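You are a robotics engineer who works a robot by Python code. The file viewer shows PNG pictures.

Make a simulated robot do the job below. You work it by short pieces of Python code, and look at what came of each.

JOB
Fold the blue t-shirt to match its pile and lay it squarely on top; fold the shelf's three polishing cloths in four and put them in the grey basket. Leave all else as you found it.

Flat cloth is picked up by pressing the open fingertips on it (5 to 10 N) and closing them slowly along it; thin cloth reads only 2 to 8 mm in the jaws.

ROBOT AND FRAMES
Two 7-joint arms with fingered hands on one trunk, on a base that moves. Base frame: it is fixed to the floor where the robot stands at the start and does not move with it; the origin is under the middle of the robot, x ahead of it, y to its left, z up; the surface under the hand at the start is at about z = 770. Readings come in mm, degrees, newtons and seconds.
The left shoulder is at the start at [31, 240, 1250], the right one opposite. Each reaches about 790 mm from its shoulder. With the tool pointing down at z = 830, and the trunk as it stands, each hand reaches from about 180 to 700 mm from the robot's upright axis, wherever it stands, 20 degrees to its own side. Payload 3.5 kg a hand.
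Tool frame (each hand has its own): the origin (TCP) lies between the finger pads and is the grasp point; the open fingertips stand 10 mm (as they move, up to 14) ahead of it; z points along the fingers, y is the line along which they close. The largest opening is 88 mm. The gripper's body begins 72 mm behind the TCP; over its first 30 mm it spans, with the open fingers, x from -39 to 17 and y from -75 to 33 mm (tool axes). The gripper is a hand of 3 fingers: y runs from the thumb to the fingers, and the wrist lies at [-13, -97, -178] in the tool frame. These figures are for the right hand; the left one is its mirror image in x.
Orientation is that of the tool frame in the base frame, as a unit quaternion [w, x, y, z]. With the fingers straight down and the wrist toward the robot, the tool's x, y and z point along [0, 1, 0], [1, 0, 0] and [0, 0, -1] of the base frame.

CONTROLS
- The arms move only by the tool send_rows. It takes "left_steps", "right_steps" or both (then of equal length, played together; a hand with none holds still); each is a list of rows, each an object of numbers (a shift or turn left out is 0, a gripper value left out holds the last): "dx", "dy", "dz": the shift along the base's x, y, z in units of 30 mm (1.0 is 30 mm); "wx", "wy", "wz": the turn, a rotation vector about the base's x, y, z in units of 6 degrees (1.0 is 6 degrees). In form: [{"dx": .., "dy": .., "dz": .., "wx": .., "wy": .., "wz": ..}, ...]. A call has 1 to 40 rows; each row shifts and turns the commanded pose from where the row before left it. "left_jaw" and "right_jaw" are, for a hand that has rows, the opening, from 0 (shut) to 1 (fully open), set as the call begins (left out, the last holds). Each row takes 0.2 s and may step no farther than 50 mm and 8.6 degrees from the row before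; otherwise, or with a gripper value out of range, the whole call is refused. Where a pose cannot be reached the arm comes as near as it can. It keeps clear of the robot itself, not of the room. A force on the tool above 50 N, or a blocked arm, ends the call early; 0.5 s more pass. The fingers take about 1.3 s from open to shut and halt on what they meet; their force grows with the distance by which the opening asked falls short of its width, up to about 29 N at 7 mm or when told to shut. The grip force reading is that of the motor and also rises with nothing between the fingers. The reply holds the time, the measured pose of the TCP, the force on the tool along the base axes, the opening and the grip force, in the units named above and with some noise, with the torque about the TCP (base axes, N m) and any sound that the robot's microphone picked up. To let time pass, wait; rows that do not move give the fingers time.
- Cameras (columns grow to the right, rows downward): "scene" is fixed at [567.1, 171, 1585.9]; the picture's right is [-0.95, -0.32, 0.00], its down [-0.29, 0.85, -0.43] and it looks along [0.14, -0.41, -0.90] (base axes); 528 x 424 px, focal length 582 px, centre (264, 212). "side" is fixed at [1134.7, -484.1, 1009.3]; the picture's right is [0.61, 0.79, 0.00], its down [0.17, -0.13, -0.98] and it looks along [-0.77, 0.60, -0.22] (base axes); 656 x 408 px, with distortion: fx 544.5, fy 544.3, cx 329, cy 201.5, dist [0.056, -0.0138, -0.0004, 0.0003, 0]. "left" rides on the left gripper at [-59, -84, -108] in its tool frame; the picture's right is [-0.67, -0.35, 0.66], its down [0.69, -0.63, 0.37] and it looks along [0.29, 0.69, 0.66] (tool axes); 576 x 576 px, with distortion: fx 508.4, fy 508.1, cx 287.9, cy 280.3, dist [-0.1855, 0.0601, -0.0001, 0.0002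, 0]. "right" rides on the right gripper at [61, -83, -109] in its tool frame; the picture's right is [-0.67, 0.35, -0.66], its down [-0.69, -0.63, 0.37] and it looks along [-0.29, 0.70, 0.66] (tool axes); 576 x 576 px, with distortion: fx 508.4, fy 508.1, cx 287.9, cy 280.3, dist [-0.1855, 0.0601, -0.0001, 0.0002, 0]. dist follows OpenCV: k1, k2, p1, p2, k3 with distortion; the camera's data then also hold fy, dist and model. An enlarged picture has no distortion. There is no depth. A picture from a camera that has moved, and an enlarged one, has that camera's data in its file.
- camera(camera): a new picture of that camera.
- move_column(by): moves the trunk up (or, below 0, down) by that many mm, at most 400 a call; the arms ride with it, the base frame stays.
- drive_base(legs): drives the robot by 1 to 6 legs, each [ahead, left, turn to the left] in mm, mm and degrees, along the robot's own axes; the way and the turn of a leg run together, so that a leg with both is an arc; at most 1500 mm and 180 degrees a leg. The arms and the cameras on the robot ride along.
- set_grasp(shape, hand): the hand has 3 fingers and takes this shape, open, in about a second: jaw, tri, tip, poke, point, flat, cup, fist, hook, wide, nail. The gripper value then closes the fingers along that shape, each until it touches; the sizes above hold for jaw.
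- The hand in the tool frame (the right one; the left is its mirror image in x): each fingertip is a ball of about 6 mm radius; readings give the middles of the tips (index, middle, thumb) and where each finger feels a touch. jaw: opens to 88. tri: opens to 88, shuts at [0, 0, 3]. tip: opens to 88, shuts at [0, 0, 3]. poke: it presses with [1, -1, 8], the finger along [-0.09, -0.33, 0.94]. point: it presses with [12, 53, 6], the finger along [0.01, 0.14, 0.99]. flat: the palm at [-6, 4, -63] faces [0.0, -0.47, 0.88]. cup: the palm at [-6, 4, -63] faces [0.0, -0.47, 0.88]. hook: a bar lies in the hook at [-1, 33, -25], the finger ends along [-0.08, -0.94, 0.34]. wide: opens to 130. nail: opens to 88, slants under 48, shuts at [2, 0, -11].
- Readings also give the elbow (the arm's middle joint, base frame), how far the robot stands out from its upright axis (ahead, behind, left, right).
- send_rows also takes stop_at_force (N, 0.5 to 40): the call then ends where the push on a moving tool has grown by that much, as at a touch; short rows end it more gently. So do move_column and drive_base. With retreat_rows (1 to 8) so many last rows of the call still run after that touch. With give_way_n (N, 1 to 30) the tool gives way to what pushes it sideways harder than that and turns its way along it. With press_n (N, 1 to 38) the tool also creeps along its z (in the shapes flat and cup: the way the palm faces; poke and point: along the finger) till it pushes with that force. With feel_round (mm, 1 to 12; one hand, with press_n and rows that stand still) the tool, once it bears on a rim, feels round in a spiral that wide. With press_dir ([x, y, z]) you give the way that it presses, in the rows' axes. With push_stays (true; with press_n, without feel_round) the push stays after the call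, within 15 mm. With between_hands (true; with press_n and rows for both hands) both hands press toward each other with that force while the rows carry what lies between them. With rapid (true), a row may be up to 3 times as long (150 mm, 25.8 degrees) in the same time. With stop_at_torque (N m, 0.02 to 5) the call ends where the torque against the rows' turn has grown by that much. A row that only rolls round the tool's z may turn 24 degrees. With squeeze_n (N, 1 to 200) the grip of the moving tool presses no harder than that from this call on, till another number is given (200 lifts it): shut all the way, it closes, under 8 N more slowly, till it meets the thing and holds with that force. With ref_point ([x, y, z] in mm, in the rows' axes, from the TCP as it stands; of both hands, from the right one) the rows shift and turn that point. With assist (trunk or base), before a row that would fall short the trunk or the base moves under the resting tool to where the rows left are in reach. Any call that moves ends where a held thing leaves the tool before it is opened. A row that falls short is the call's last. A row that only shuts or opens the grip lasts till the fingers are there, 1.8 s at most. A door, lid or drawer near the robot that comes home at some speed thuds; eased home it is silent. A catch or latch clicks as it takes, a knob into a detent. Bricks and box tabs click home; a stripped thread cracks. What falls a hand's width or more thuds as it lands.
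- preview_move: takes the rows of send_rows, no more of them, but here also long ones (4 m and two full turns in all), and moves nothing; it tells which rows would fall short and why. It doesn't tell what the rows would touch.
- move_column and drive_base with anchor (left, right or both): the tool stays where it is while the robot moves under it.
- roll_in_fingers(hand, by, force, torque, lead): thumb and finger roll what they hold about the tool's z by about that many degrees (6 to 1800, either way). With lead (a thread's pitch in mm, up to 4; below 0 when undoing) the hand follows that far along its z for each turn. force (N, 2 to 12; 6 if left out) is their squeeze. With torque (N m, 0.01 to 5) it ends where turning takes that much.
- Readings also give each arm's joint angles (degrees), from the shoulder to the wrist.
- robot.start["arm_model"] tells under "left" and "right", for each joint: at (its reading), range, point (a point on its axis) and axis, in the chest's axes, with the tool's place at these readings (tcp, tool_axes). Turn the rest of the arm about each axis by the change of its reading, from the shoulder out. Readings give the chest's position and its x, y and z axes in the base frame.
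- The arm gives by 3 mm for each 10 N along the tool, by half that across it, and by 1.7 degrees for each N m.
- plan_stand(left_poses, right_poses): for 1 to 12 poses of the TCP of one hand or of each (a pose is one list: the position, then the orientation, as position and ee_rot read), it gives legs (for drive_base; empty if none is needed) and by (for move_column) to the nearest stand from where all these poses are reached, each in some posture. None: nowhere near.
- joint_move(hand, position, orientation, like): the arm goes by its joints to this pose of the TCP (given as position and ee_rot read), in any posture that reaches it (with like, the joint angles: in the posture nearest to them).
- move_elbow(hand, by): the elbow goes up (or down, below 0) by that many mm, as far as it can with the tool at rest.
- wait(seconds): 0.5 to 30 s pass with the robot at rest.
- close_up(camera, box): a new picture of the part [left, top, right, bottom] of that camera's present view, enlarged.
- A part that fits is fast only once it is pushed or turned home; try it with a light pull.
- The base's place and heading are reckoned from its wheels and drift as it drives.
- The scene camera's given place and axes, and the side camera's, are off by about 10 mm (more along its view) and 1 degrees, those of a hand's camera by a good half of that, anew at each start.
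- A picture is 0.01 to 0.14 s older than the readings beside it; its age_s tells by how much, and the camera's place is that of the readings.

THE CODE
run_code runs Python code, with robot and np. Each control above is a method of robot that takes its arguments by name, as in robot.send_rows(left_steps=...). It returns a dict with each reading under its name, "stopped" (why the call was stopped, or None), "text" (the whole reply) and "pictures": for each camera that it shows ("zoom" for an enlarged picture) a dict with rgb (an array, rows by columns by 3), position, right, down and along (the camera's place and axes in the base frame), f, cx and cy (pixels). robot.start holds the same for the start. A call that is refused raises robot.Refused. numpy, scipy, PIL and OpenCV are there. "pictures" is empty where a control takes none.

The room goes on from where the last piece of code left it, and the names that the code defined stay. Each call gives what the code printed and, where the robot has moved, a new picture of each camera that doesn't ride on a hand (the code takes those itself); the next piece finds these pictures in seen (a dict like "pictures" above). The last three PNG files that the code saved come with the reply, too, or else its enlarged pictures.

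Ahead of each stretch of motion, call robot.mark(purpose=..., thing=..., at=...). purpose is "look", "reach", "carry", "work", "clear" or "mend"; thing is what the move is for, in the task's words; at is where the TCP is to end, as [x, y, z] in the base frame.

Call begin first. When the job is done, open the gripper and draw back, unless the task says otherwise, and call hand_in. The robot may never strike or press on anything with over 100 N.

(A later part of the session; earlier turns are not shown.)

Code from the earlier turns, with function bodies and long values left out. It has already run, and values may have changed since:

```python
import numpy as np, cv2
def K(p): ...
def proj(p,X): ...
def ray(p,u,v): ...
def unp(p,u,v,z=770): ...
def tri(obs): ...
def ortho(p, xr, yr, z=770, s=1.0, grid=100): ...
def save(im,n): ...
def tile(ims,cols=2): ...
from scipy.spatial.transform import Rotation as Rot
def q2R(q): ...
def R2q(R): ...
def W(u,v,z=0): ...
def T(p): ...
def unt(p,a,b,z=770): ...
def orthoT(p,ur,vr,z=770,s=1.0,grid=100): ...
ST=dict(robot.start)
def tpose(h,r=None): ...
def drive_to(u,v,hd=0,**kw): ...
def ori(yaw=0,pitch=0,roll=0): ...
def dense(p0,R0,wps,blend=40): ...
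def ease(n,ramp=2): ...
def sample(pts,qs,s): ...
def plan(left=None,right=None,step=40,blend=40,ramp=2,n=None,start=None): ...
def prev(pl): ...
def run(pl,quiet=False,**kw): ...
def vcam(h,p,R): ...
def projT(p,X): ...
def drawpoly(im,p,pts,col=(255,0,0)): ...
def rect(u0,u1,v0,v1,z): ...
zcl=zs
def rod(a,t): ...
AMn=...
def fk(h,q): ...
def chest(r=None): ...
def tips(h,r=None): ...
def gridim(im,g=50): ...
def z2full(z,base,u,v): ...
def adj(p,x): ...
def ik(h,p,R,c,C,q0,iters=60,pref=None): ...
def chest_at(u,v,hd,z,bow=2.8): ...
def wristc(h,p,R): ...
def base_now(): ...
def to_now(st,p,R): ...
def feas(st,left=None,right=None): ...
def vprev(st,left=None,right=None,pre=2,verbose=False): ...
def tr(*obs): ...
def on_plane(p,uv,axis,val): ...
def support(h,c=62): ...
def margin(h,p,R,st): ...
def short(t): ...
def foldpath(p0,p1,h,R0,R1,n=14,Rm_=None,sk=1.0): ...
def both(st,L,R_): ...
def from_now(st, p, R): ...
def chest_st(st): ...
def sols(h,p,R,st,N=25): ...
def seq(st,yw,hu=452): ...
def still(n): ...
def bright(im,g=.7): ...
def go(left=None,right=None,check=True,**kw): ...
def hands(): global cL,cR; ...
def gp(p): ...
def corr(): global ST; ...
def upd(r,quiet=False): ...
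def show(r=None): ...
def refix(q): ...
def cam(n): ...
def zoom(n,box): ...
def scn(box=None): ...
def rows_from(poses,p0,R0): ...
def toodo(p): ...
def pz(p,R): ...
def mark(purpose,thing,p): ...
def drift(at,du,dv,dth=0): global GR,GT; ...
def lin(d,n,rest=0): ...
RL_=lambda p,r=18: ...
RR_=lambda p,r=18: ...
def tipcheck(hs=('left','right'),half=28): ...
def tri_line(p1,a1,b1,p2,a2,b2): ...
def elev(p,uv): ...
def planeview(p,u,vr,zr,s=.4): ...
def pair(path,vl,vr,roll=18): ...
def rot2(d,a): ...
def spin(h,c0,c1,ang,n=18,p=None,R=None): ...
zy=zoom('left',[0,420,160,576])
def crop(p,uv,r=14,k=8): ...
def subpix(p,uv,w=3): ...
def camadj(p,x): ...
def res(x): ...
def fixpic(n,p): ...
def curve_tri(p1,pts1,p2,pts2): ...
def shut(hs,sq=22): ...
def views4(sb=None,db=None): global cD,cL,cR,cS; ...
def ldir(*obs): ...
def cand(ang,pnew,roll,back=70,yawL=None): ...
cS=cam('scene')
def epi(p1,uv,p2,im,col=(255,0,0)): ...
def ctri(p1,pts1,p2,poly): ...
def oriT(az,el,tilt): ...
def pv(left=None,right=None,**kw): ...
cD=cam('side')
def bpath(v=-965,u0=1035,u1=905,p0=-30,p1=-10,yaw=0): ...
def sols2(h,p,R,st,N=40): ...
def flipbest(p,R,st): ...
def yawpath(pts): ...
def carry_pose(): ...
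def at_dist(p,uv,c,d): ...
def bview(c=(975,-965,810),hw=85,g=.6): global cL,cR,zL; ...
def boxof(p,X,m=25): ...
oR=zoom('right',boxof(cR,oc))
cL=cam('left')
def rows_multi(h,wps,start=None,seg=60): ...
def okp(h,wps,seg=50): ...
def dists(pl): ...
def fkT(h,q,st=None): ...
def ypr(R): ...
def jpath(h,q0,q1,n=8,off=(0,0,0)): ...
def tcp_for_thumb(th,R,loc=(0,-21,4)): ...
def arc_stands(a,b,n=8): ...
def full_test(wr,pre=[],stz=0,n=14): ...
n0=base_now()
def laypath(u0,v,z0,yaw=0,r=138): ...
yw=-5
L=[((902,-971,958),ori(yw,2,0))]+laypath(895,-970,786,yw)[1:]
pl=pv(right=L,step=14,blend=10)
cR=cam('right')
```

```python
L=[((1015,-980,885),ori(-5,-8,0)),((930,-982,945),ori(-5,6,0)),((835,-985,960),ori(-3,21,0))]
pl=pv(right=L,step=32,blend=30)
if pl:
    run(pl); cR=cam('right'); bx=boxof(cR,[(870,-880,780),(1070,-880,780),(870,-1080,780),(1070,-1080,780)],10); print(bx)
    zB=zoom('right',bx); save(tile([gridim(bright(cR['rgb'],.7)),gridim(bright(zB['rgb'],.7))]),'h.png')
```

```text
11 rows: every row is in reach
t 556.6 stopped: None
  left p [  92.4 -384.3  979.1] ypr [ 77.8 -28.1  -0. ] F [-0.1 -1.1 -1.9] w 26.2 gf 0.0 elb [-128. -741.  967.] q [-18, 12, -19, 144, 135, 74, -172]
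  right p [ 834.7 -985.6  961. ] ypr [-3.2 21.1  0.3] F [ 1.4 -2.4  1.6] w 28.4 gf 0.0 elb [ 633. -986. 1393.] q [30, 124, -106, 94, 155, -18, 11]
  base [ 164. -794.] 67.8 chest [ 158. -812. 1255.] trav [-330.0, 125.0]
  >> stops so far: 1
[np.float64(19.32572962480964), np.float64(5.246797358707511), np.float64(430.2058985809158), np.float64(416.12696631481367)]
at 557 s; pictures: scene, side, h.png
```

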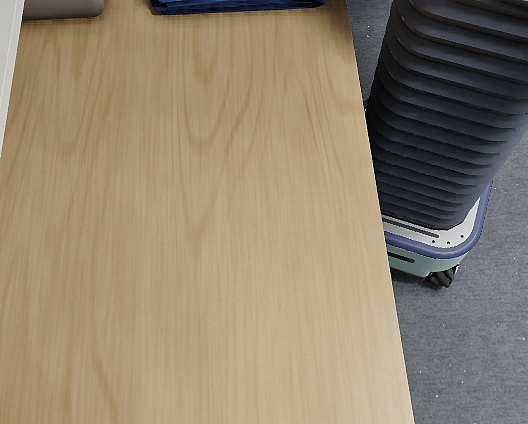

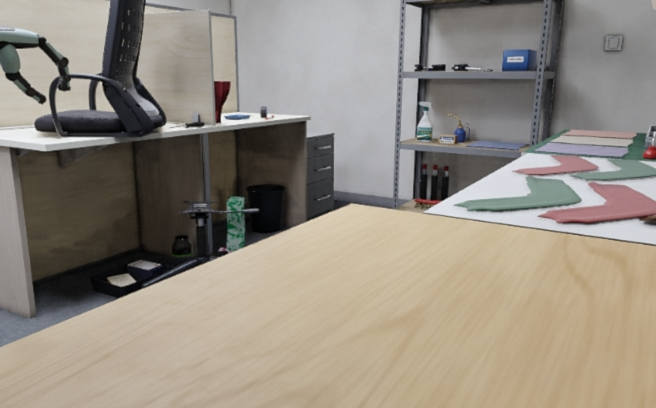

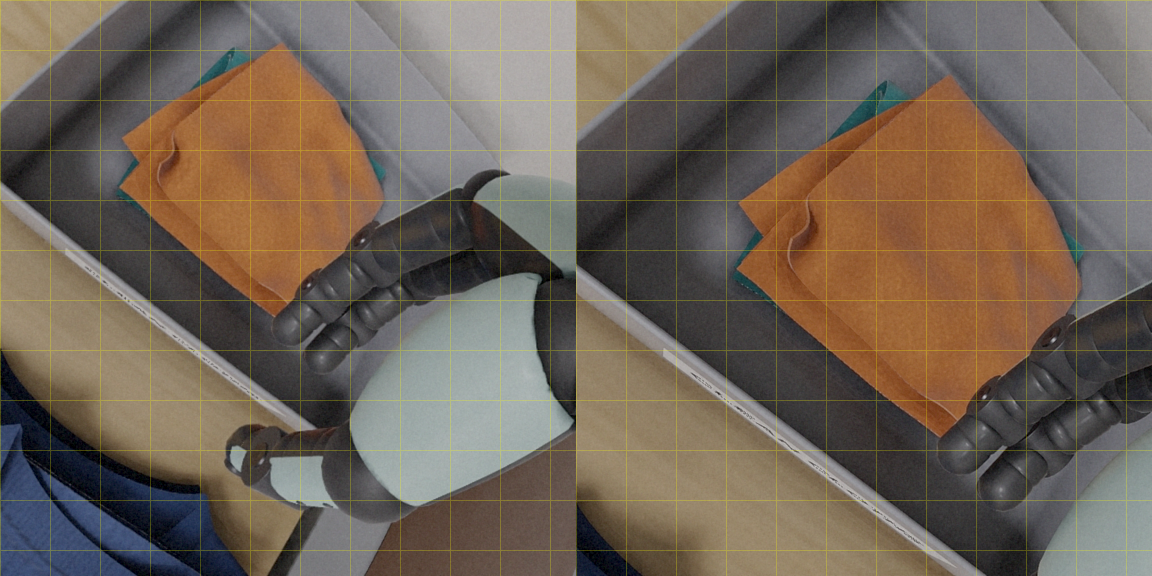

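```python
zC=zoom('right',[100,100,220,220]); o=orthoT(zB,(860,1100),(-1090,-860),795,0.4,20)
save(tile([gridim(bright(zC['rgb'],.65)),bright(o,.7)]),'a.png')
for n,uv,z in [('A',(163,203),788),('B',(162,270),790),('curl top',(232,197),805),('curl',(212,258),800),('near right 2',(365,437),790),('near right top',(380,418),795),('far left',(373,75),800),('far right',(505,288),795)]:
    print(n,on_plane(zB,uv,2,z).round())
```

```text
A [ 932. -889.  788.]
B [ 907. -909.  790.]
curl top [ 950. -910.  805.]
curl [ 923. -921.  800.]
near right 2 [  910. -1035.   790.]
near right top [  922. -1034.   795.]
far left [1065. -918.  800.]
far right [ 1036. -1053.   795.]
at 557 s; pictures: a.png
```

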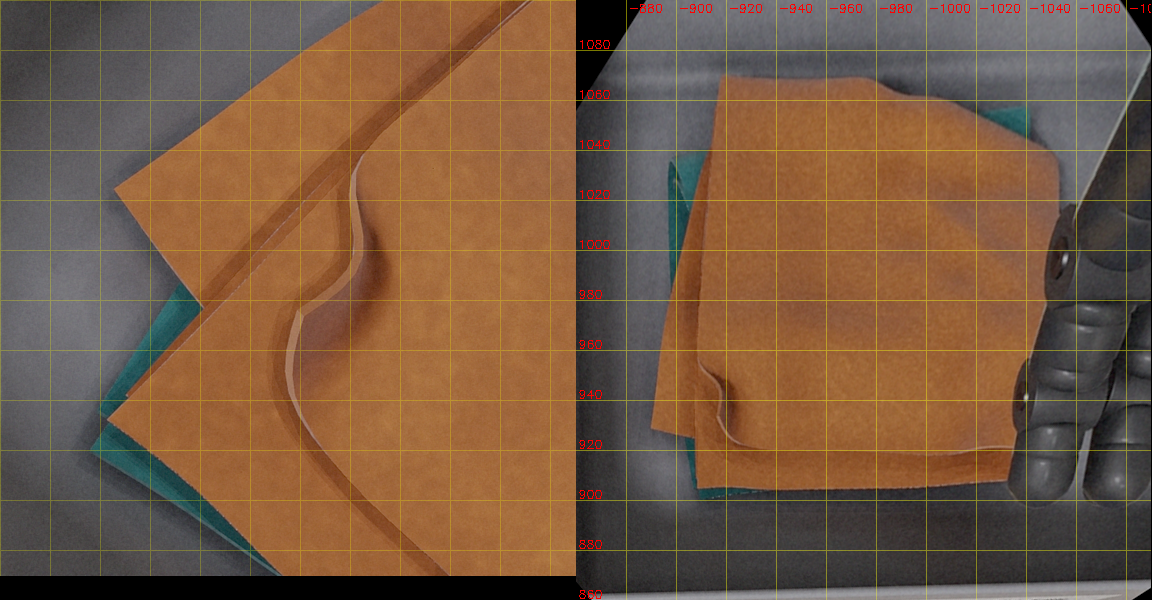

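```python
found=[]
def scan(n,v,d=0):
    if isinstance(v,dict) and 'rgb' in v and 'position' in v:
        h=cv2.cvtColor(v['rgb'],cv2.COLOR_RGB2HSV); m=(h[...,0]>20)&(h[...,0]<32)&(h[...,1]>150)&(h[...,2]>90)
        if m.sum()>1500 and not any(v is f[1] for f in found): found.append((n,v,m.sum()))
    elif isinstance(v,dict) and d<2:
        for k,x in list(v.items()): scan(f'{n}[{k}]',x,d+1)
    elif isinstance(v,(list,tuple)) and d<2 and len(v)<30:
        for k,x in enumerate(v): scan(f'{n}[{k}]',x,d+1)
for n,v in list(globals().items()):
    if n not in ('found','__builtins__'): scan(n,v)
for n,v,s in found: print(n,s,T(v['position']).round(),v['rgb'].shape)
found.sort(key=lambda f:-f[2])
if found: save(tile([cv2.resize(bright(f[1]['rgb'],.8),(480,480)) for f in found[:6]],3),'a.png'); print([f[0] for f in found[:6]])
```

```text
c1L 3012 [ 392. -315. 1374.] (576, 576, 3)
zcl[0] 22564 [ 392. -315. 1374.] (576, 576, 3)
zy 77526 [ 629. -427. 1444.] (576, 576, 3)
oR 3577 [ 612. -508. 1289.] (576, 576, 3)
['zy', 'zcl[0]', 'oR', 'c1L']
at 557 s; pictures: a.png
```

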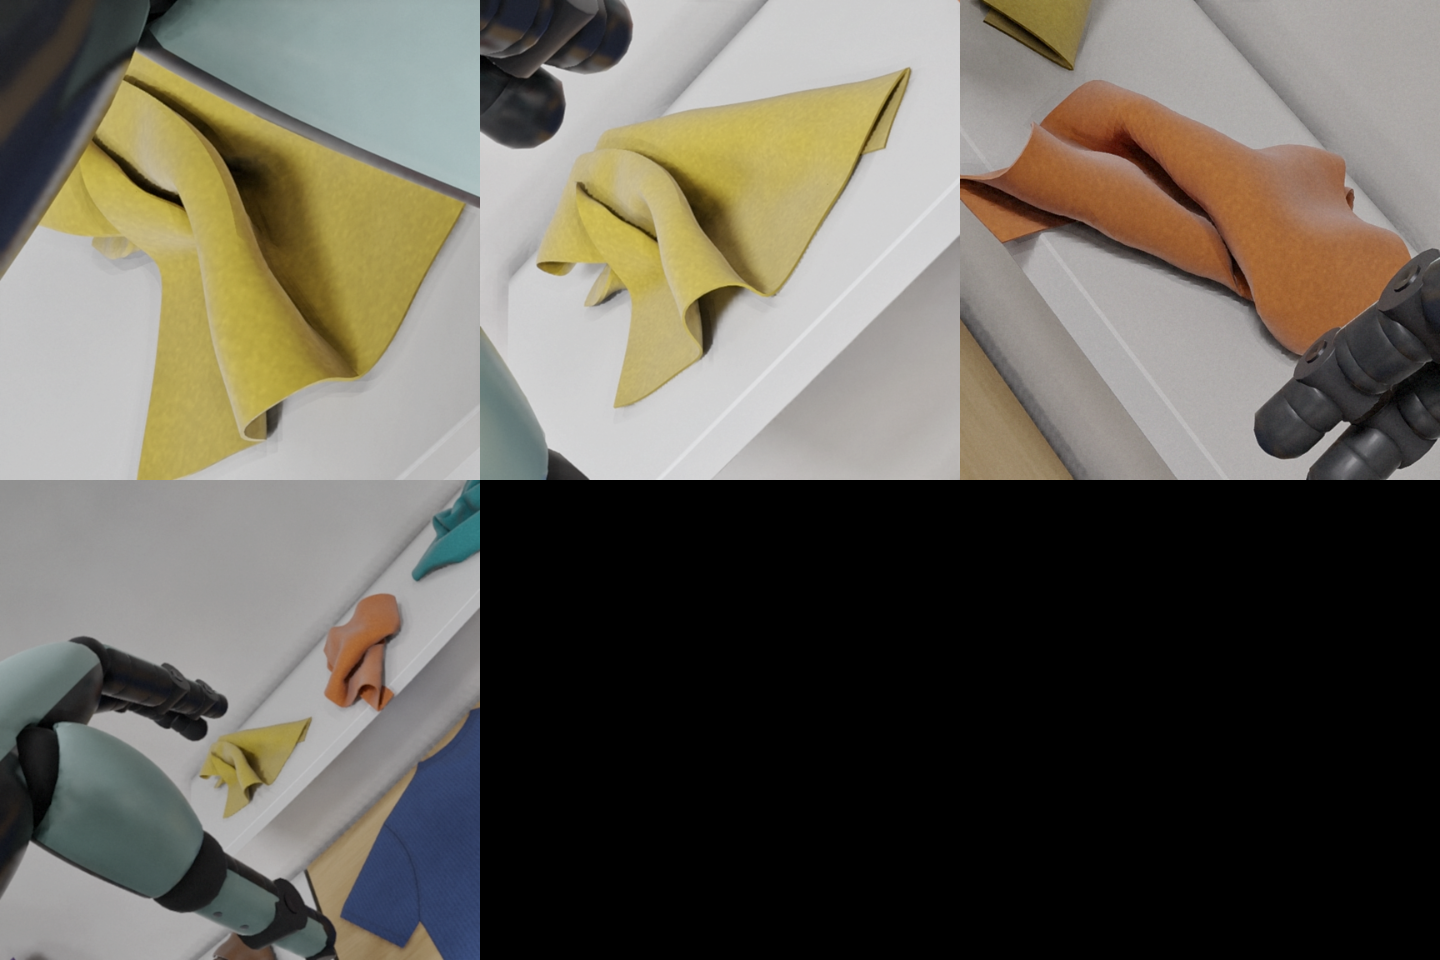

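```python
zY=zcl[0]
o1=orthoT(zY,(820,1120),(-320,20),1112,0.55,50); o2=orthoT(zy,(820,1120),(-320,20),1112,0.55,50); o3=orthoT(oR,(820,1120),(-320,20),1112,0.55,50)
save(tile([bright(o1,.9),bright(o2,.9),bright(o3,.9)],3),'a.png')
save(tile([gridim(zY['rgb']),gridim(oR['rgb'])]),'b.png')
```

```text
at 557 s; pictures: a.png, b.png
```

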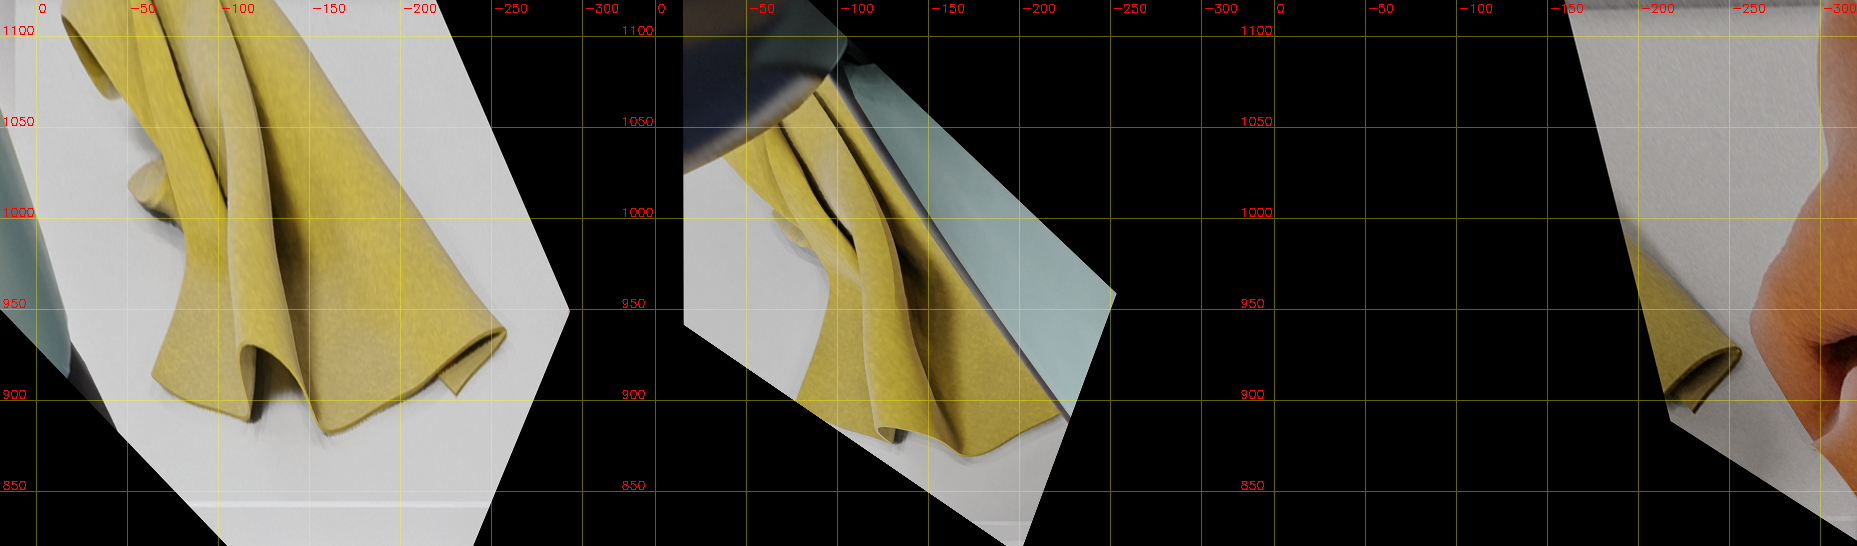

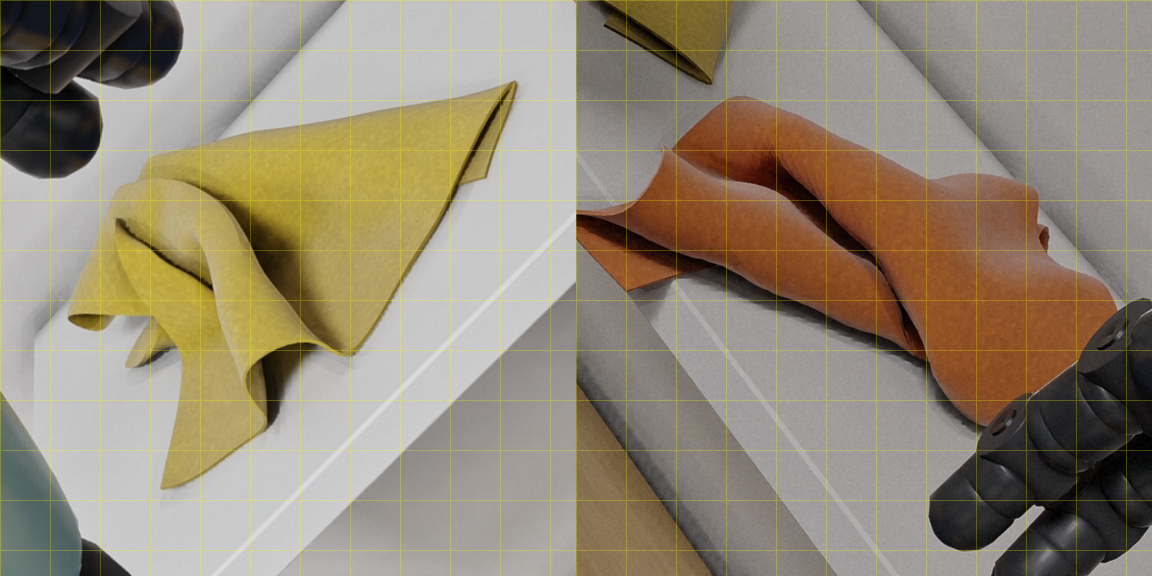

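```python
print('A',on_plane(zY,(162,488),2,1111).round(),'B',on_plane(zY,(486,178),2,1111).round(),on_plane(oR,(28,27),2,1111).round(),'F',on_plane(zY,(515,83),2,1116).round(),on_plane(oR,(135,82),2,1116).round())
print(tr((zY,486,178),(oR,28,27)),tr((zY,515,83),(oR,135,82)))
zc=base_now()[3]
def rel_to(st,h):
    p,R=tpose(h); n=base_now(); Rz=Rot.from_euler('z',st[2]-n[2],degrees=True)
    return Rz.apply(p-[n[0],n[1],n[3]])+[st[0],st[1],st[3]],Rz*R
def vpath(st,h,wps,seg=60,start=None):
    p0,R0=start or rel_to(st,h); P,Q=dense(p0,R0,wps,20); n=min(40,int(np.ceil(len(P)/seg)))
    return sample(P,Q,np.arange(1,n+1)/n)
for S in [(178,-190,-15,zc),(170,-200,-20,zc),(160,-220,-25,zc)]:
    print(S,rel_to(S,'left')[0].round(),rel_to(S,'right')[0].round())
    for yaw in (-20,-35,-50):
        wl=[((720,-60,1150),ori(-15,-25,0)),((860,-70,1200),ori(yaw,-8,0)),((914,-92,1150),ori(yaw,0,0)),((914,-92,1116),ori(yaw,0,0)),((880,-50,1200),ori(yaw,-5,0)),((800,50,1250),ori(-45,-10,0))]
        s2=sols2('left',(914,-92,1118),ori(yaw,0,0),S,10)
        print('  ',yaw,'elbow angle',[round(s[1][3]) for s in s2][:1],vprev(S,left=vpath(S,'left',wl))[:200])
```

```text
A [ 915.  -63. 1111.] B [ 904. -230. 1111.] [ 894. -230. 1111.] F [ 929. -259. 1116.] [ 922. -261. 1116.]
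(array([ 892.3, -232.3, 1114.5]), array([2.1, 2.1])) (array([ 924.3, -259.2, 1116.3]), array([1.6, 1.6]))
(178, -190, -15, np.float64(1255.2000000000003)) [575. -68. 979.] [  72. -880.  961.]
   -20 elbow angle [50] left hand would fall short: row 1, 2, 4, 5, 6, 7, 8, 9, 10, 11, 12, 13 (row 1: joint 4, 7 at its end (1 is at the shoulder); short by 47.0 mm and 2.0 degrees; another posture of the arm reaches the la
   -35 elbow angle [42] left hand would fall short: row 1, 2, 4, 5, 6, 7, 8, 9, 10, 11, 12, 13 (row 1: joint 4, 7 at its end (1 is at the shoulder); short by 47.0 mm and 2.0 degrees; another posture of the arm reaches the la
   -50 elbow angle [24] left hand would fall short: row 1, 2, 4, 5, 6, 7, 8, 9, 10, 11, 12, 13, 14 (row 1: joint 4, 7 at its end (1 is at the shoulder); short by 47.0 mm and 2.0 degrees; another posture of the arm reaches th
(170, -200, -20, np.float64(1255.2000000000003)) [ 577. -113.  979.] [   4. -878.  961.]
   -20 elbow angle [56] left hand would fall short: row 1, 2, 3, 4, 5, 6, 7, 8, 9, 10, 11, 12, 13 (row 1: joint 4, 7 at its end (1 is at the shoulder); short by 53.0 mm and 2.0 degrees; another posture of the arm reaches the
   -35 elbow angle [50] left hand would fall short: row 1, 2, 3, 4, 5, 6, 7, 8, 9, 10, 11, 12, 13 (row 1: joint 4, 7 at its end (1 is at the shoulder); short by 52.0 mm and 2.0 degrees; another posture of the arm reaches the
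   -50 elbow angle [36] left hand would fall short: row 1, 2, 3, 4, 5, 6, 7, 8, 9, 10, 11, 12, 13, 14 (row 1: joint 4, 7 at its end (1 is at the shoulder); short by 53.0 mm and 2.0 degrees; another posture of the arm reaches
(160, -220, -25, np.float64(1255.2000000000003)) [ 573. -169.  979.] [ -64. -881.  961.]
   -20 elbow angle [61] left hand would fall short: row 1, 2, 3, 4, 5, 6, 7, 8, 9, 10, 11, 12, 13 (row 1: joint 4, 7 at its end (1 is at the shoulder); short by 55.0 mm and 0.0 degrees; another posture of the arm reaches the
   -35 elbow angle [55] left hand would fall short: row 1, 2, 3, 4, 5, 6, 7, 8, 9, 10, 11, 12, 13 (row 1: joint 4, 7 at its end (1 is at the shoulder); short by 54.0 mm and 0.0 degrees; another posture of the arm reaches the
   -50 elbow angle [43] left hand would fall short: row 1, 2, 3, 4, 5, 6, 7, 8, 9, 10, 11, 12, 13, 14 (row 1: joint 4, 7 at its end (1 is at the shoulder); short by 55.0 mm and 0.0 degrees; another posture of the arm reaches
at 557 s; pictures: scene, side
```

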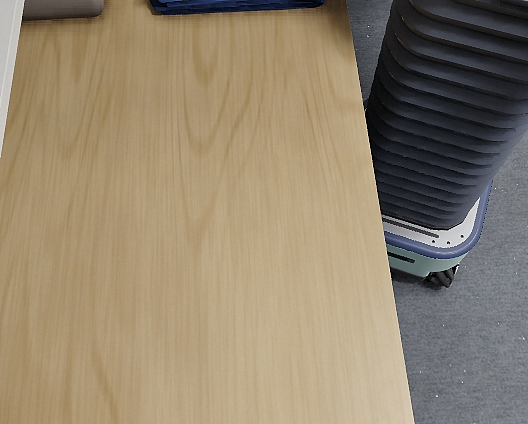

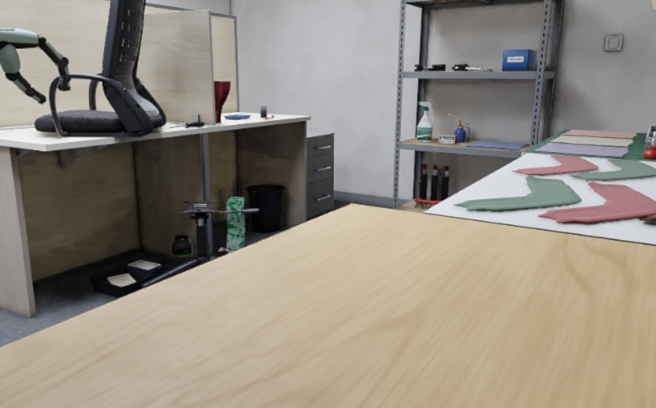

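```python
S=(178,-190,-15,zc)
for pose in [((770,-60,1225),ori(-20,-20,0)),((914,-92,1118),ori(-35,0,0)),((800,50,1250),ori(-45,-10,0))]:
    ss=sols2('left',*pose,S,50); print(pose[0])
    for m,q,e in sorted(ss,key=lambda s:-s[0])[:6]: print('  ',round(m),q.round(),e.round())
print(AMn['left']['rg'].T)
```

```text
(770, -60, 1225)
   31 [  47.   38.    4.  113.   75. -119.   59.] [ 524.  125. 1122.]
   31 [  47.   36.    6.  113.   74. -122.   58.] [ 524.  113. 1116.]
   31 [  48.   56.  -10.  113.   78. -102.   65.] [ 514.  193. 1177.]
   31 [ 49.  59. -12. 113.  78. -99.  65.] [ 511.  200. 1187.]
   31 [  49.   22.   15.  113.   69. -132.   52.] [ 525.   50. 1096.]
   31 [ 52.  68. -21. 113.  79. -89.  68.] [ 503.  224. 1226.]
(914, -92, 1118)
   41 [ 89.  48. -82.  43. 123. -61.   6.] [ 573.   77. 1298.]
   40 [ 89.  48. -83.  43. 124. -60.   6.] [ 573.   77. 1300.]
   40 [ 87.  48. -77.  42. 119. -63.   7.] [ 574.   78. 1293.]
   40 [ 81.  46. -59.  42. 107. -70.  10.] [ 575.   77. 1270.]
   40 [ 83.  47. -66.  42. 111. -67.   9.] [ 574.   78. 1278.]
   40 [ 81.  46. -59.  42. 107. -70.  10.] [ 575.   77. 1270.]
(800, 50, 1250)
   51 [  53.   60.    4.   81.  112. -113.   21.] [ 518.  200. 1211.]
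   50 [  53.   64.   -2.   81.  114. -107.   19.] [ 510.  214. 1223.]
   45 [  54.   55.    9.   81.  110. -119.   23.] [ 525.  185. 1200.]
   41 [ 58.  79. -24.  81. 123. -85.  10.] [ 483.  247. 1278.]
   40 [ 60.  80. -27.  81. 124. -83.   9.] [ 481.  249. 1284.]
   40 [  54.   52.   12.   81.  109. -124.   24.] [ 531.  173. 1193.]
[[ -66.  -23. -147.    2. -164. -164. -172.]
 [ 170.  147.  147.  144.  164.  164.  172.]]
at 557 s; pictures: none, as the robot has not moved
```

```python
qL=np.array(ST['left_joint angles']); cS_,CS_=chest_st(S)
for q0 in ([50,55,-10,113,78,-102,65],[50,55,-10,113,-102,102,-115]):
    q1,e,_=ik('left',(770,-60,1225),ori(-20,-20,0),cS_,CS_,q0); print(q1.round(),e)
    for s in np.linspace(0,1,9):
        p,R,pts=fkT('left',qL+(q1-qL)*s,S); M=R.as_matrix()
        print('  ',round(s,2),p.round(),'z',M[:,2].round(2),'y',M[:,1].round(2))
# right arm: where it can wait for corner B
for pose in [((760,-330,1230),ori(20,-25,0)),((870,-205,1118),ori(30,0,0)),((870,-205,1118),ori(10,0,0))]:
    ss=sols2('right',*pose,S,40); print(pose[0])
    for m,q,e in sorted(ss,key=lambda s:-s[0])[:4]: print('  ',round(m),q.round(),e.round())
```

```text
[  48.   56.   -9.  113.   78. -102.   65.] 0.010437979977929362
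   0.0 [574. -67. 981.] z [ 0.47 -0.04 -0.88] y [ 0.88 -0.08  0.47]
   0.12 [ 637.  -83. 1074.] z [ 0.8  -0.19 -0.57] y [0.59 0.04 0.81]
   0.25 [ 651. -125. 1163.] z [ 0.87 -0.45 -0.22] y [0.28 0.07 0.96]
   0.38 [ 630. -178. 1215.] z [ 0.68 -0.73 -0.05] y [0.08 0.   1.  ]
   0.5 [ 608. -219. 1218.] z [ 0.41 -0.9  -0.18] y [ 0.   -0.19  0.98]
   0.62 [ 612. -231. 1191.] z [ 0.23 -0.84 -0.48] y [ 0.04 -0.49  0.87]
   0.75 [ 651. -206. 1167.] z [ 0.19 -0.61 -0.77] y [ 0.24 -0.73  0.64]
   0.88 [ 712. -146. 1174.] z [ 0.23 -0.33 -0.91] y [ 0.59 -0.7   0.4 ]
   1.0 [ 770.  -60. 1225.] z [ 0.32 -0.12 -0.94] y [ 0.88 -0.32  0.34]
[  58.   75.  -32.  113. -147.   80. -156.] 0.02565431273141078
   0.0 [574. -67. 981.] z [ 0.47 -0.04 -0.88] y [ 0.88 -0.08  0.47]
   0.12 [ 632.    4. 1075.] z [ 0.74  0.45 -0.5 ] y [ 0.63 -0.19  0.76]
   0.25 [ 623.   26. 1211.] z [0.68 0.71 0.16] y [ 0.25 -0.43  0.87]
   0.38 [ 547.   -9. 1316.] z [0.23 0.66 0.72] y [-0.11 -0.71  0.69]
   0.5 [ 453.  -81. 1331.] z [-0.42  0.35  0.84] y [-0.24 -0.93  0.27]
   0.62 [ 414. -150. 1258.] z [-0.9  -0.03  0.43] y [-0.04 -0.99 -0.16]
   0.75 [ 478. -179. 1164.] z [-0.91 -0.31 -0.28] y [ 0.4  -0.85 -0.34]
   0.88 [ 623. -147. 1136.] z [-0.4  -0.35 -0.85] y [ 0.8  -0.59 -0.13]
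   1.0 [ 770.  -60. 1225.] z [ 0.32 -0.12 -0.94] y [ 0.88 -0.32  0.34]
(760, -330, 1230)
   56 [ 90.  42. -65.  88.  72. -54.  57.] [ 406. -594. 1304.]
   56 [ 93.  43. -69.  88.  73. -51.  58.] [ 404. -594. 1318.]
   56 [101.  45. -81.  88.  73. -43.  62.] [ 398. -590. 1353.]
   56 [ 99.  45. -79.  88.  73. -45.  61.] [ 399. -592. 1346.]
(870, -205, 1118)
(870, -205, 1118)
at 557 s; pictures: none, as the robot has not moved
```

```python
S1=(165,-200,-18,zc); cS_,CS_=chest_st(S1)
HA=((850,-62,1190),ori(-35,-6,0))
q1,e,_=ik('left',(780,-70,1215),ori(-28,-18,0),cS_,CS_,[50,55,-10,113,78,-102,65]); print(q1.round(),e)
def jpathS(h,q0,q1,n,st): return [fkT(h,q0+(q1-q0)*s,st)[:2] for s in np.linspace(0,1,n+1)[1:]]
wl=jpathS('left',qL,q1,7,S1)+[HA]
print([w[0].round() for w in wl])
print(vprev(S1,left=vpath(S1,'left',wl+[((914,-92,1150),ori(-40,0,0)),((914,-92,1116),None),((880,-50,1200),None),((800,40,1230),ori(-45,-10,0))],seg=45))[:300])
n0=base_now()
def ext(hd): a=np.radians(hd); return max(169*abs(np.cos(a))+152*abs(np.sin(a)),0)
for s in arc_stands(n0,S1,10): print(np.round(s[:3]),'front',round(s[0]+ext(s[2])),'R',rel_to(s,'right')[0].round(),'L',rel_to(s,'left')[0].round())
```

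```text
[ 44.  58.  -5. 107.  83. -96.  50.] 0.1510069836252457
Traceback (most recent call last):
  File "code265", line 6, in <module>
    print([w[0].round() for w in wl])
           ^^^^^^^^^^
AttributeError: 'tuple' object has no attribute 'round'. Did you mean: 'count'?
at 557 s; pictures: none, as the robot has not moved
```

```python
print([np.round(w[0]) for w in wl])
print(vprev(S1,left=vpath(S1,'left',wl+[((914,-92,1150),ori(-40,0,0)),((914,-92,1116),None),((880,-50,1200),None),((800,40,1230),ori(-45,-10,0))],seg=45))[:300])
n0=base_now()
def ext(hd): a=np.radians(hd); return max(169*abs(np.cos(a))+152*abs(np.sin(a)),0)
for s in arc_stands(n0,S1,10): print(np.round(s[:3]),'front',round(s[0]+ext(s[2])),'R',rel_to(s,'right')[0].round(),'L',rel_to(s,'left')[0].round())
```

```text
[array([ 637., -115., 1075.]), array([ 652., -159., 1163.]), array([ 636., -210., 1204.]), array([ 630., -238., 1196.]), array([ 659., -224., 1171.]), array([ 719., -166., 1170.]), array([ 780.,  -70., 1215.]), array([ 850,  -62, 1190])]
left hand would fall short: row 21, 22, 23 (row 21: joint 3, 5 at its end (1 is at the shoulder); short by 20.0 mm and 6.0 degrees; another posture of the arm reaches the last pose; with assist the robot looks for a place from which the rows are in reach)
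[ 123. -743.   59.] front 340 R [  758. -1033.   961.] L [ 114. -327.  979.]
[  90. -686.   51.] front 315 R [  675. -1067.   961.] L [ 143. -274.  979.]
[  67. -625.   42.] front 294 R [  588. -1090.   961.] L [ 181. -226.  979.]
[  52. -562.   33.] front 277 R [  498. -1098.   961.] L [ 225. -183.  979.]
[  48. -497.   25.] front 265 R [  409. -1094.   961.] L [ 274. -148.  979.]
[  53. -432.   16.] front 258 R [  321. -1076.   961.] L [ 329. -121.  979.]
[  67. -368.    8.] front 255 R [  236. -1045.   961.] L [ 387. -102.  979.]
[  91. -307.   -1.] front 263 R [  157. -1002.   961.] L [447. -92. 979.]
[ 124. -251.   -9.] front 316 R [  86. -948.  961.] L [508. -91. 979.]
[ 165. -200.  -18.] front 373 R [  23. -883.  961.] L [568. -99. 979.]
at 557 s; pictures: scene, side
```

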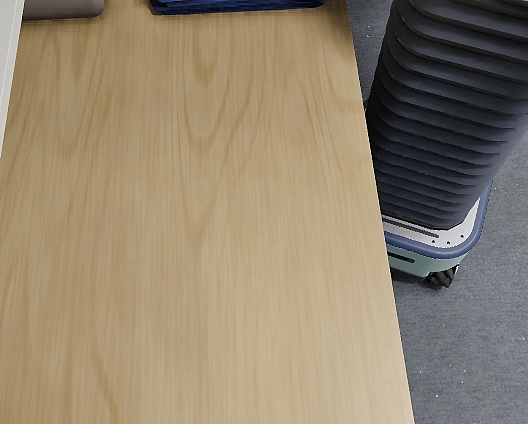

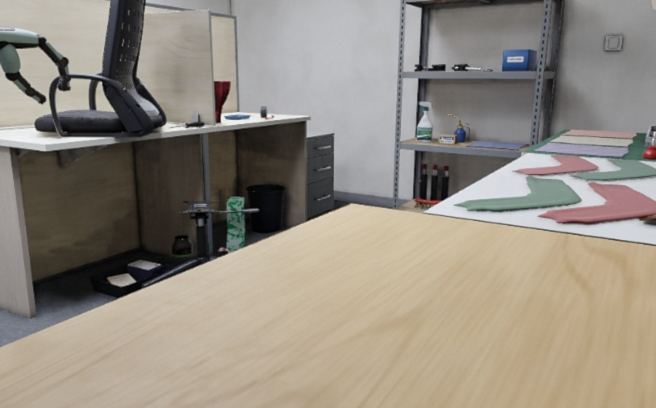

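```python
mark('reach','yellow polishing cloth',(914,-92,1119))
r=drive_to(165,-200,-18); print(ST['text'][-300:]); views4(); tipcheck(('left',))
```

```text
t 561.1 stopped: None
  left p [ 587.8 -104.5  978.9] ypr [ -8.8 -28.   -0. ] F [-1.6 -2.  -1.7] w 26.2 gf 0.1 elb [218.  94. 967.] q [-18, 12, -19, 144, 135, 74, -172]
  right p [  32.2 -881.3  961.2] ypr [-89.5  21.1   0.2] F [-2.4  0.5  0.5] w 28.4 gf 0.1 elb [  19. -681. 1393.] q [30, 124, -106, 94, 155, -18, 12]
  base [ 182. -202.] -19.0 chest [ 165. -196. 1255.] trav [-330.0, 124.0]
  >> stops so far: 1 | cut short: leg 1
393.0]
trunk travel left (down, up): [-330.0, 124.0]
robot x, y, heading: [212.7, -113.1, 5.6]
stands out: [390.0, 260.0, 350.0, 760.0]
chest position: [194.5, -114.2, 1255.2]
chest axes: [[0.9938, 0.1022, -0.0428], [-0.1023, 0.9948, 0.001], [0.0427, 0.0034, 0.9991]]
stops so far: 1
cut short: leg 1
at 561 s; pictures: scene, side, h.png, tc.png
```

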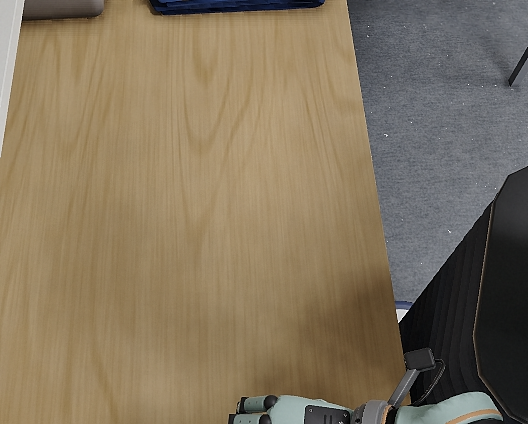

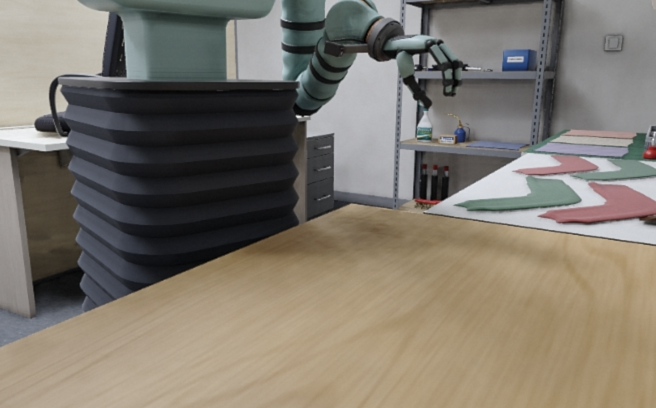

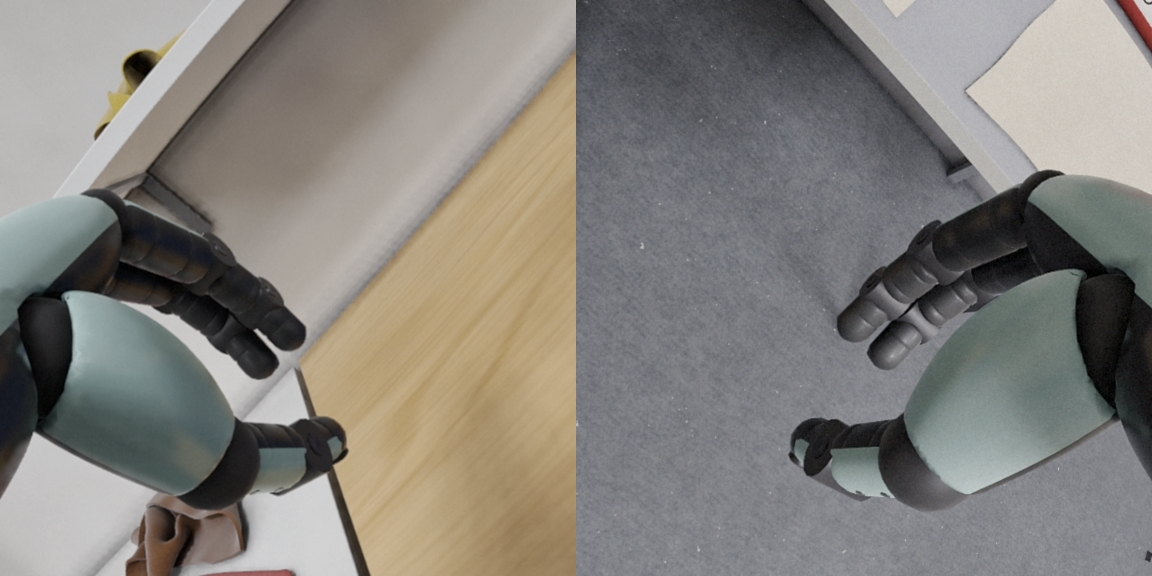

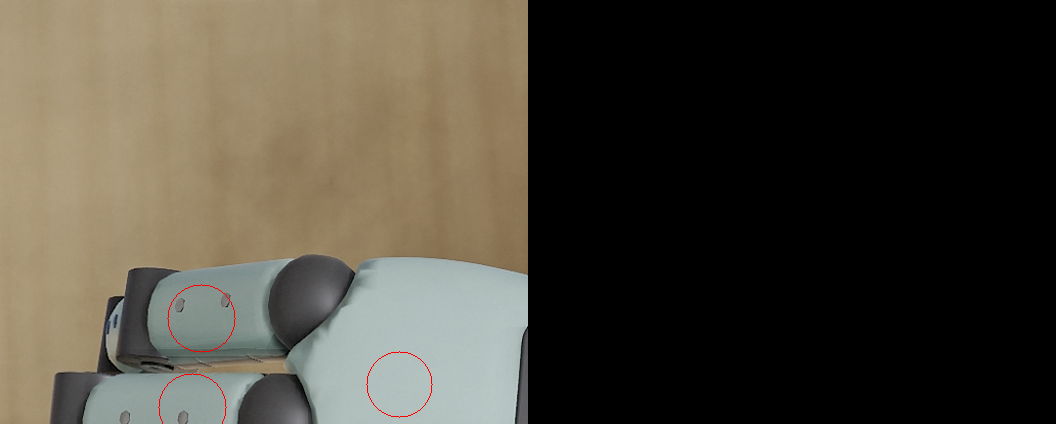

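```python
old=vcam('left',(560.7,-188.6,978.5),ori(8.3,-28,-0.2))
print('corner old',on_plane(old,(328,302),2,770).round(1),'now',on_plane(cL,(298,366),2,770).round(1))
print('edge old',on_plane(old,(317,570),2,770).round(1),'now',on_plane(cL,(367,570),2,770).round(1))
tp=tips('left'); q=projT(cD,tp); c=q.mean(0)
zD=zoom('side',[c[0]-48,c[1]-45,c[0]+48,c[1]+15]); im=bright(zD['rgb']).copy()
for X,qq in zip(tp,projT(zD,tp)):
    rr=6*zD['f']/np.linalg.norm(X-T(zD['position'])); cv2.circle(im,(int(qq[0]),int(qq[1])),int(rr),(255,0,0),1); print(X.round(),qq.round(),rr)
zs=scn([340,200,528,351])
save(tile([gridim(im),gridim(bright(zs['rgb'],.6))]),'a.png')
```

```text
corner old [1107.9   34.9  770. ] now [1085.5   29.3  770. ]
edge old [674.5  27.5 770. ] now [724.7  21.8 770. ]
[ 604. -112.  985.] [364. 290.] 27.765458484243073
[606. -99. 985.] [396. 286.] 27.344804863855707
[ 572. -102.  968.] [232. 363.] 27.044884782050485
at 561 s; pictures: a.png
```

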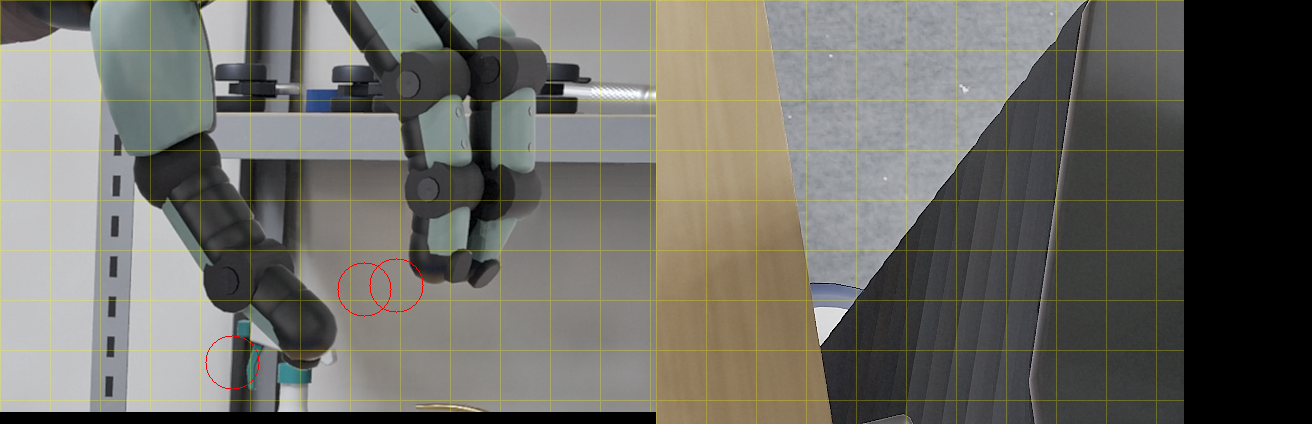

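```python
print(r['text'][:200]); print([ (k,r[k]) for k in r if k not in ('text','pictures') and not k.startswith(('left','right'))])
zs=scn([370,260,528,387]); zD=zoom('side',[40,60,400,284])
save(tile([gridim(bright(zs['rgb'],.45)),gridim(bright(zD['rgb'],.5))]),'a.png')
print('table edge',[on_plane(cS,uv,2,770).round() for uv in [(350,20),(380,200),(405,370)]])
```

```text
time: 561.1
left_position: [540.9, 144.9, 978.9]
left_ee_rot: [0.146, 0.585, 0.774, 0.193]
left_wrist_force: [-0.7, -2.4, -1.7]
left_torque: [0.22, -0.4, 0.16]
left_grip_width: 26.2
left_finger_force:
[('stopped', None), ('time', 561.1), ('trunk travel left (down, up)', [-330.0, 124.0]), ('robot x, y, heading', [212.7, -113.1, 5.6]), ('stands out', [390.0, 260.0, 350.0, 760.0]), ('chest position', [194.5, -114.2, 1255.2]), ('chest axes', [[0.9938, 0.1022, -0.0428], [-0.1023, 0.9948, 0.001], [0.0427, 0.0034, 0.9991]]), ('stops so far', 1), ('cut short', 'leg 1')]
table edge [array([ 391., -822.,  770.]), array([ 389., -442.,  770.]), array([ 393., -175.,  770.])]
at 561 s; pictures: a.png
```

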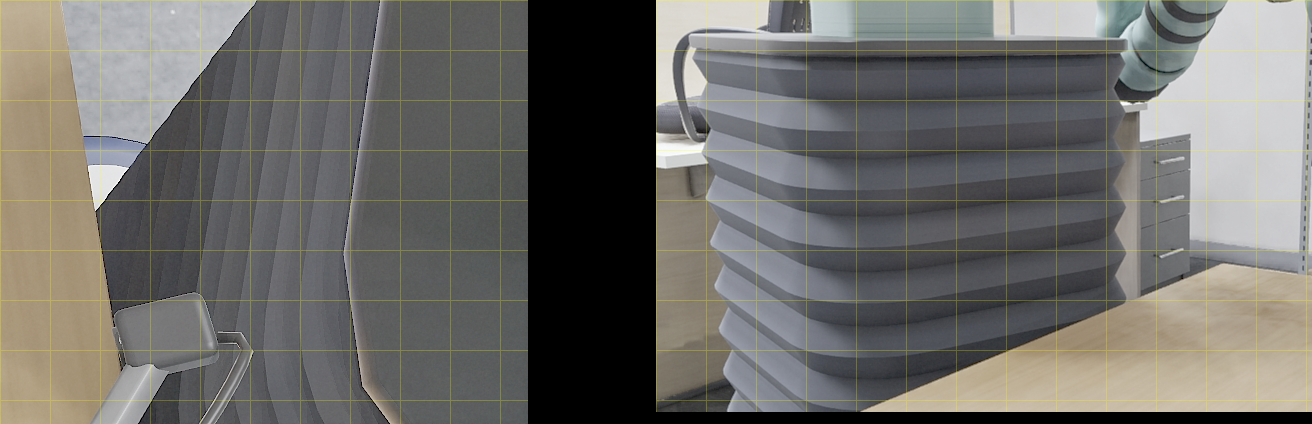

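```python
drift((800,0),17,5); print(base_now(),tpose('left')[0].round())
print('plate vertices',tr((zs,345,252),(zD,1128-656,40)),tr((zs,362,385),(zD,1128-656,40)))
for uv in [(379,0),(345,252),(362,385),(388,422)]: print(uv,[on_plane(zs,uv,2,z).round() for z in (1000,1015)])
for uv in [(692-656,38),(855-656,40),(1126-656,40)]: print(uv,[on_plane(zD,uv,0,u).round() for u in (100,290,380)])
```

```text
(np.float64(198.95030003184013), np.float64(-197.44422991219272), np.float64(-19.0), np.float64(1255.2000000000003)) [605. -99. 979.]
plate vertices (array([ 387.6, -156.4, 1011.1]), array([13.1, 13.1])) (array([ 379. , -124.1, 1006.5]), array([1.8, 1.8]))
(379, 0) [array([ 343., -249., 1000.]), array([ 349., -243., 1015.])]
(345, 252) [array([ 372., -166., 1000.]), array([ 377., -163., 1015.])]
(362, 385) [array([ 375., -126., 1000.]), array([ 380., -124., 1015.])]
(388, 422) [array([ 370., -115., 1000.]), array([ 375., -113., 1015.])]
(36, 38) [array([ 100., -347., 1008.]), array([ 290., -478., 1008.]), array([ 380., -540., 1008.])]
(199, 40) [array([ 100., -174., 1006.]), array([ 290., -348., 1006.]), array([ 380., -431., 1007.])]
(470, 40) [array([ 100.,  306., 1004.]), array([ 290.,   13., 1005.]), array([ 380., -126., 1006.])]
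at 561 s; pictures: none, as the robot has not moved
```

```python
S1=base_now(); cS_,CS_=chest_st(S1); qL=np.array(ST['left_joint angles'])
tail=lambda yaw:[((850,-62,1190),ori(yaw,-6,0)),((914,-92,1150),ori(yaw,0,0)),((914,-92,1116),None),((880,-50,1200),None),((800,40,1230),ori(-45,-10,0))]
for pre,R0,q0 in [((790,-70,1215),ori(-28,-18,0),[50,55,-10,113,78,-102,65]),((790,-70,1190),ori(-40,-18,0),[45,25,15,113,70,-130,50]),((760,-70,1200),ori(-50,-30,0),[45,25,15,113,70,-130,50])]:
    q1,e,_=ik('left',pre,R0,cS_,CS_,q0); w=jpathS('left',qL,q1,7,S1)
    for yaw in (-40,-55,-68):
        print(q1.round(),yaw,okp('left',w+tail(yaw),seg=45)[1][:150])
for yaw in (-40,-55,-68):
    ss=sols2('left',(914,-92,1118),ori(yaw,0,0),S1,40); print(yaw)
    for m,q,e in sorted(ss,key=lambda s:-s[0])[:3]: print('  ',round(m),q.round(),e.round())
```

```text
[ 41.  60.  -3. 113.  85. -98.  56.] -40 left hand would fall short: row 21, 22, 23 (row 21: joint 3, 5 at its end (1 is at the shoulder); short by 18.0 mm and 5.0 degrees; another posture of
[ 41.  60.  -3. 113.  85. -98.  56.] -55 left hand would fall short: row 21, 22, 23, 24 (row 21: joint 3, 5 at its end (1 is at the shoulder); short by 10.0 mm and 3.0 degrees; another postur
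[ 41.  60.  -3. 113.  85. -98.  56.] -68 left hand would fall short: row 21, 22, 23, 24 (row 21: joint 3, 5 at its end (1 is at the shoulder); short by 6.0 mm and 2.0 degrees; another posture
[  42.   28.   22.  110.   88. -127.   36.] -40 every row is in reach
[  42.   28.   22.  110.   88. -127.   36.] -55 every row is in reach
[  42.   28.   22.  110.   88. -127.   36.] -68 every row is in reach
[  36.   26.   29.  116.   96. -118.   24.] -40 every row is in reach
[  36.   26.   29.  116.   96. -118.   24.] -55 every row is in reach
[  36.   26.   29.  116.   96. -118.   24.] -68 every row is in reach
-40
   58 [ 70.  56. -46.  60. 102. -76.  15.] [ 598.  112. 1245.]
   58 [ 70.  56. -45.  60. 102. -77.  15.] [ 598.  112. 1245.]
   58 [ 70.  55. -44.  60. 101. -77.  15.] [ 598.  111. 1243.]
-55
   47 [ 73.  53. -47.  49. 116. -80.  -8.] [ 603.   96. 1253.]
   47 [  68.   24.   28.   49.   62. -116.   -8.] [ 603.   -6. 1186.]
   47 [ 74.  54. -49.  49. 117. -79.  -8.] [ 603.   97. 1255.]
-68
   33 [ 84.  19.  73.  35. 120. 117.  65.] [ 609.  -42. 1249.]
   33 [  92.   52. -101.   35.  -52.   74.   99.] [ 608.   62. 1313.]
   33 [ 85.  52. -76.  35. -77.  79. 103.] [ 610.   69. 1290.]
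at 561 s; pictures: scene, side
```

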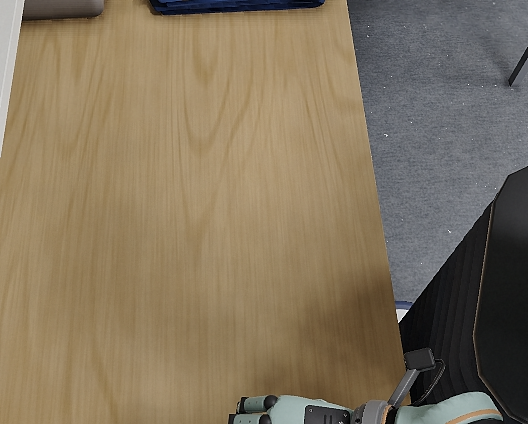

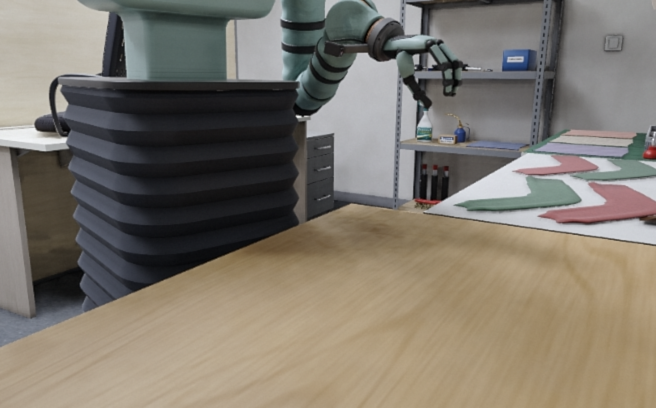

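```python
q1,e,_=ik('left',(790,-70,1190),ori(-40,-18,0),cS_,CS_,[45,25,15,113,70,-130,50])
wl=jpathS('left',qL,q1,7,S1)+[((872,-60,1178),ori(-55,-3,0))]
wr=[((380,-830,1060),ori(-45,0,0)),((640,-600,1160),ori(15,-10,0)),((720,-430,1200),ori(45,-10,0))]
pl=pv(left=wl,right=wr,step=44,blend=40)
if pl:
    d,P=dists(pl); print(d)
    Pp,Q=dense(*tpose('left'),wl,40); Rs=Rot.from_quat(Q)
    for nm,pt in (('tip',[0,20,9]),('knuckle',[0,62,-70]),('cam',[-59,-84,-108]),('thumb',[0,-25,9])):
        X=Pp+Rs.apply(pt); near=X[X[:,0]>800]; print(nm,'min z past u=800:',near[:,2].min().round() if len(near) else None,'min v',X[:,1].min().round())
    v=vcam('left',*wl[-1]); print(projT(v,[(908,-65,1111),(880,-125,1111),(960,-90,1111)]).round())
    v=vcam('right',*wr[-1]); print(projT(v,[(908,-65,1111),(893,-231,1111),(925,-259,1116)]).round())
```

```text
29 rows: left hand would fall short: row 24 (row 24: joint 3 at its end (1 is at the shoulder); short by 6.0 mm and 2.0 degrees; another posture of the arm reaches the last pose; with assist the robot looks for a place from which the rows are in reach)
at 561 s; pictures: scene, side
```

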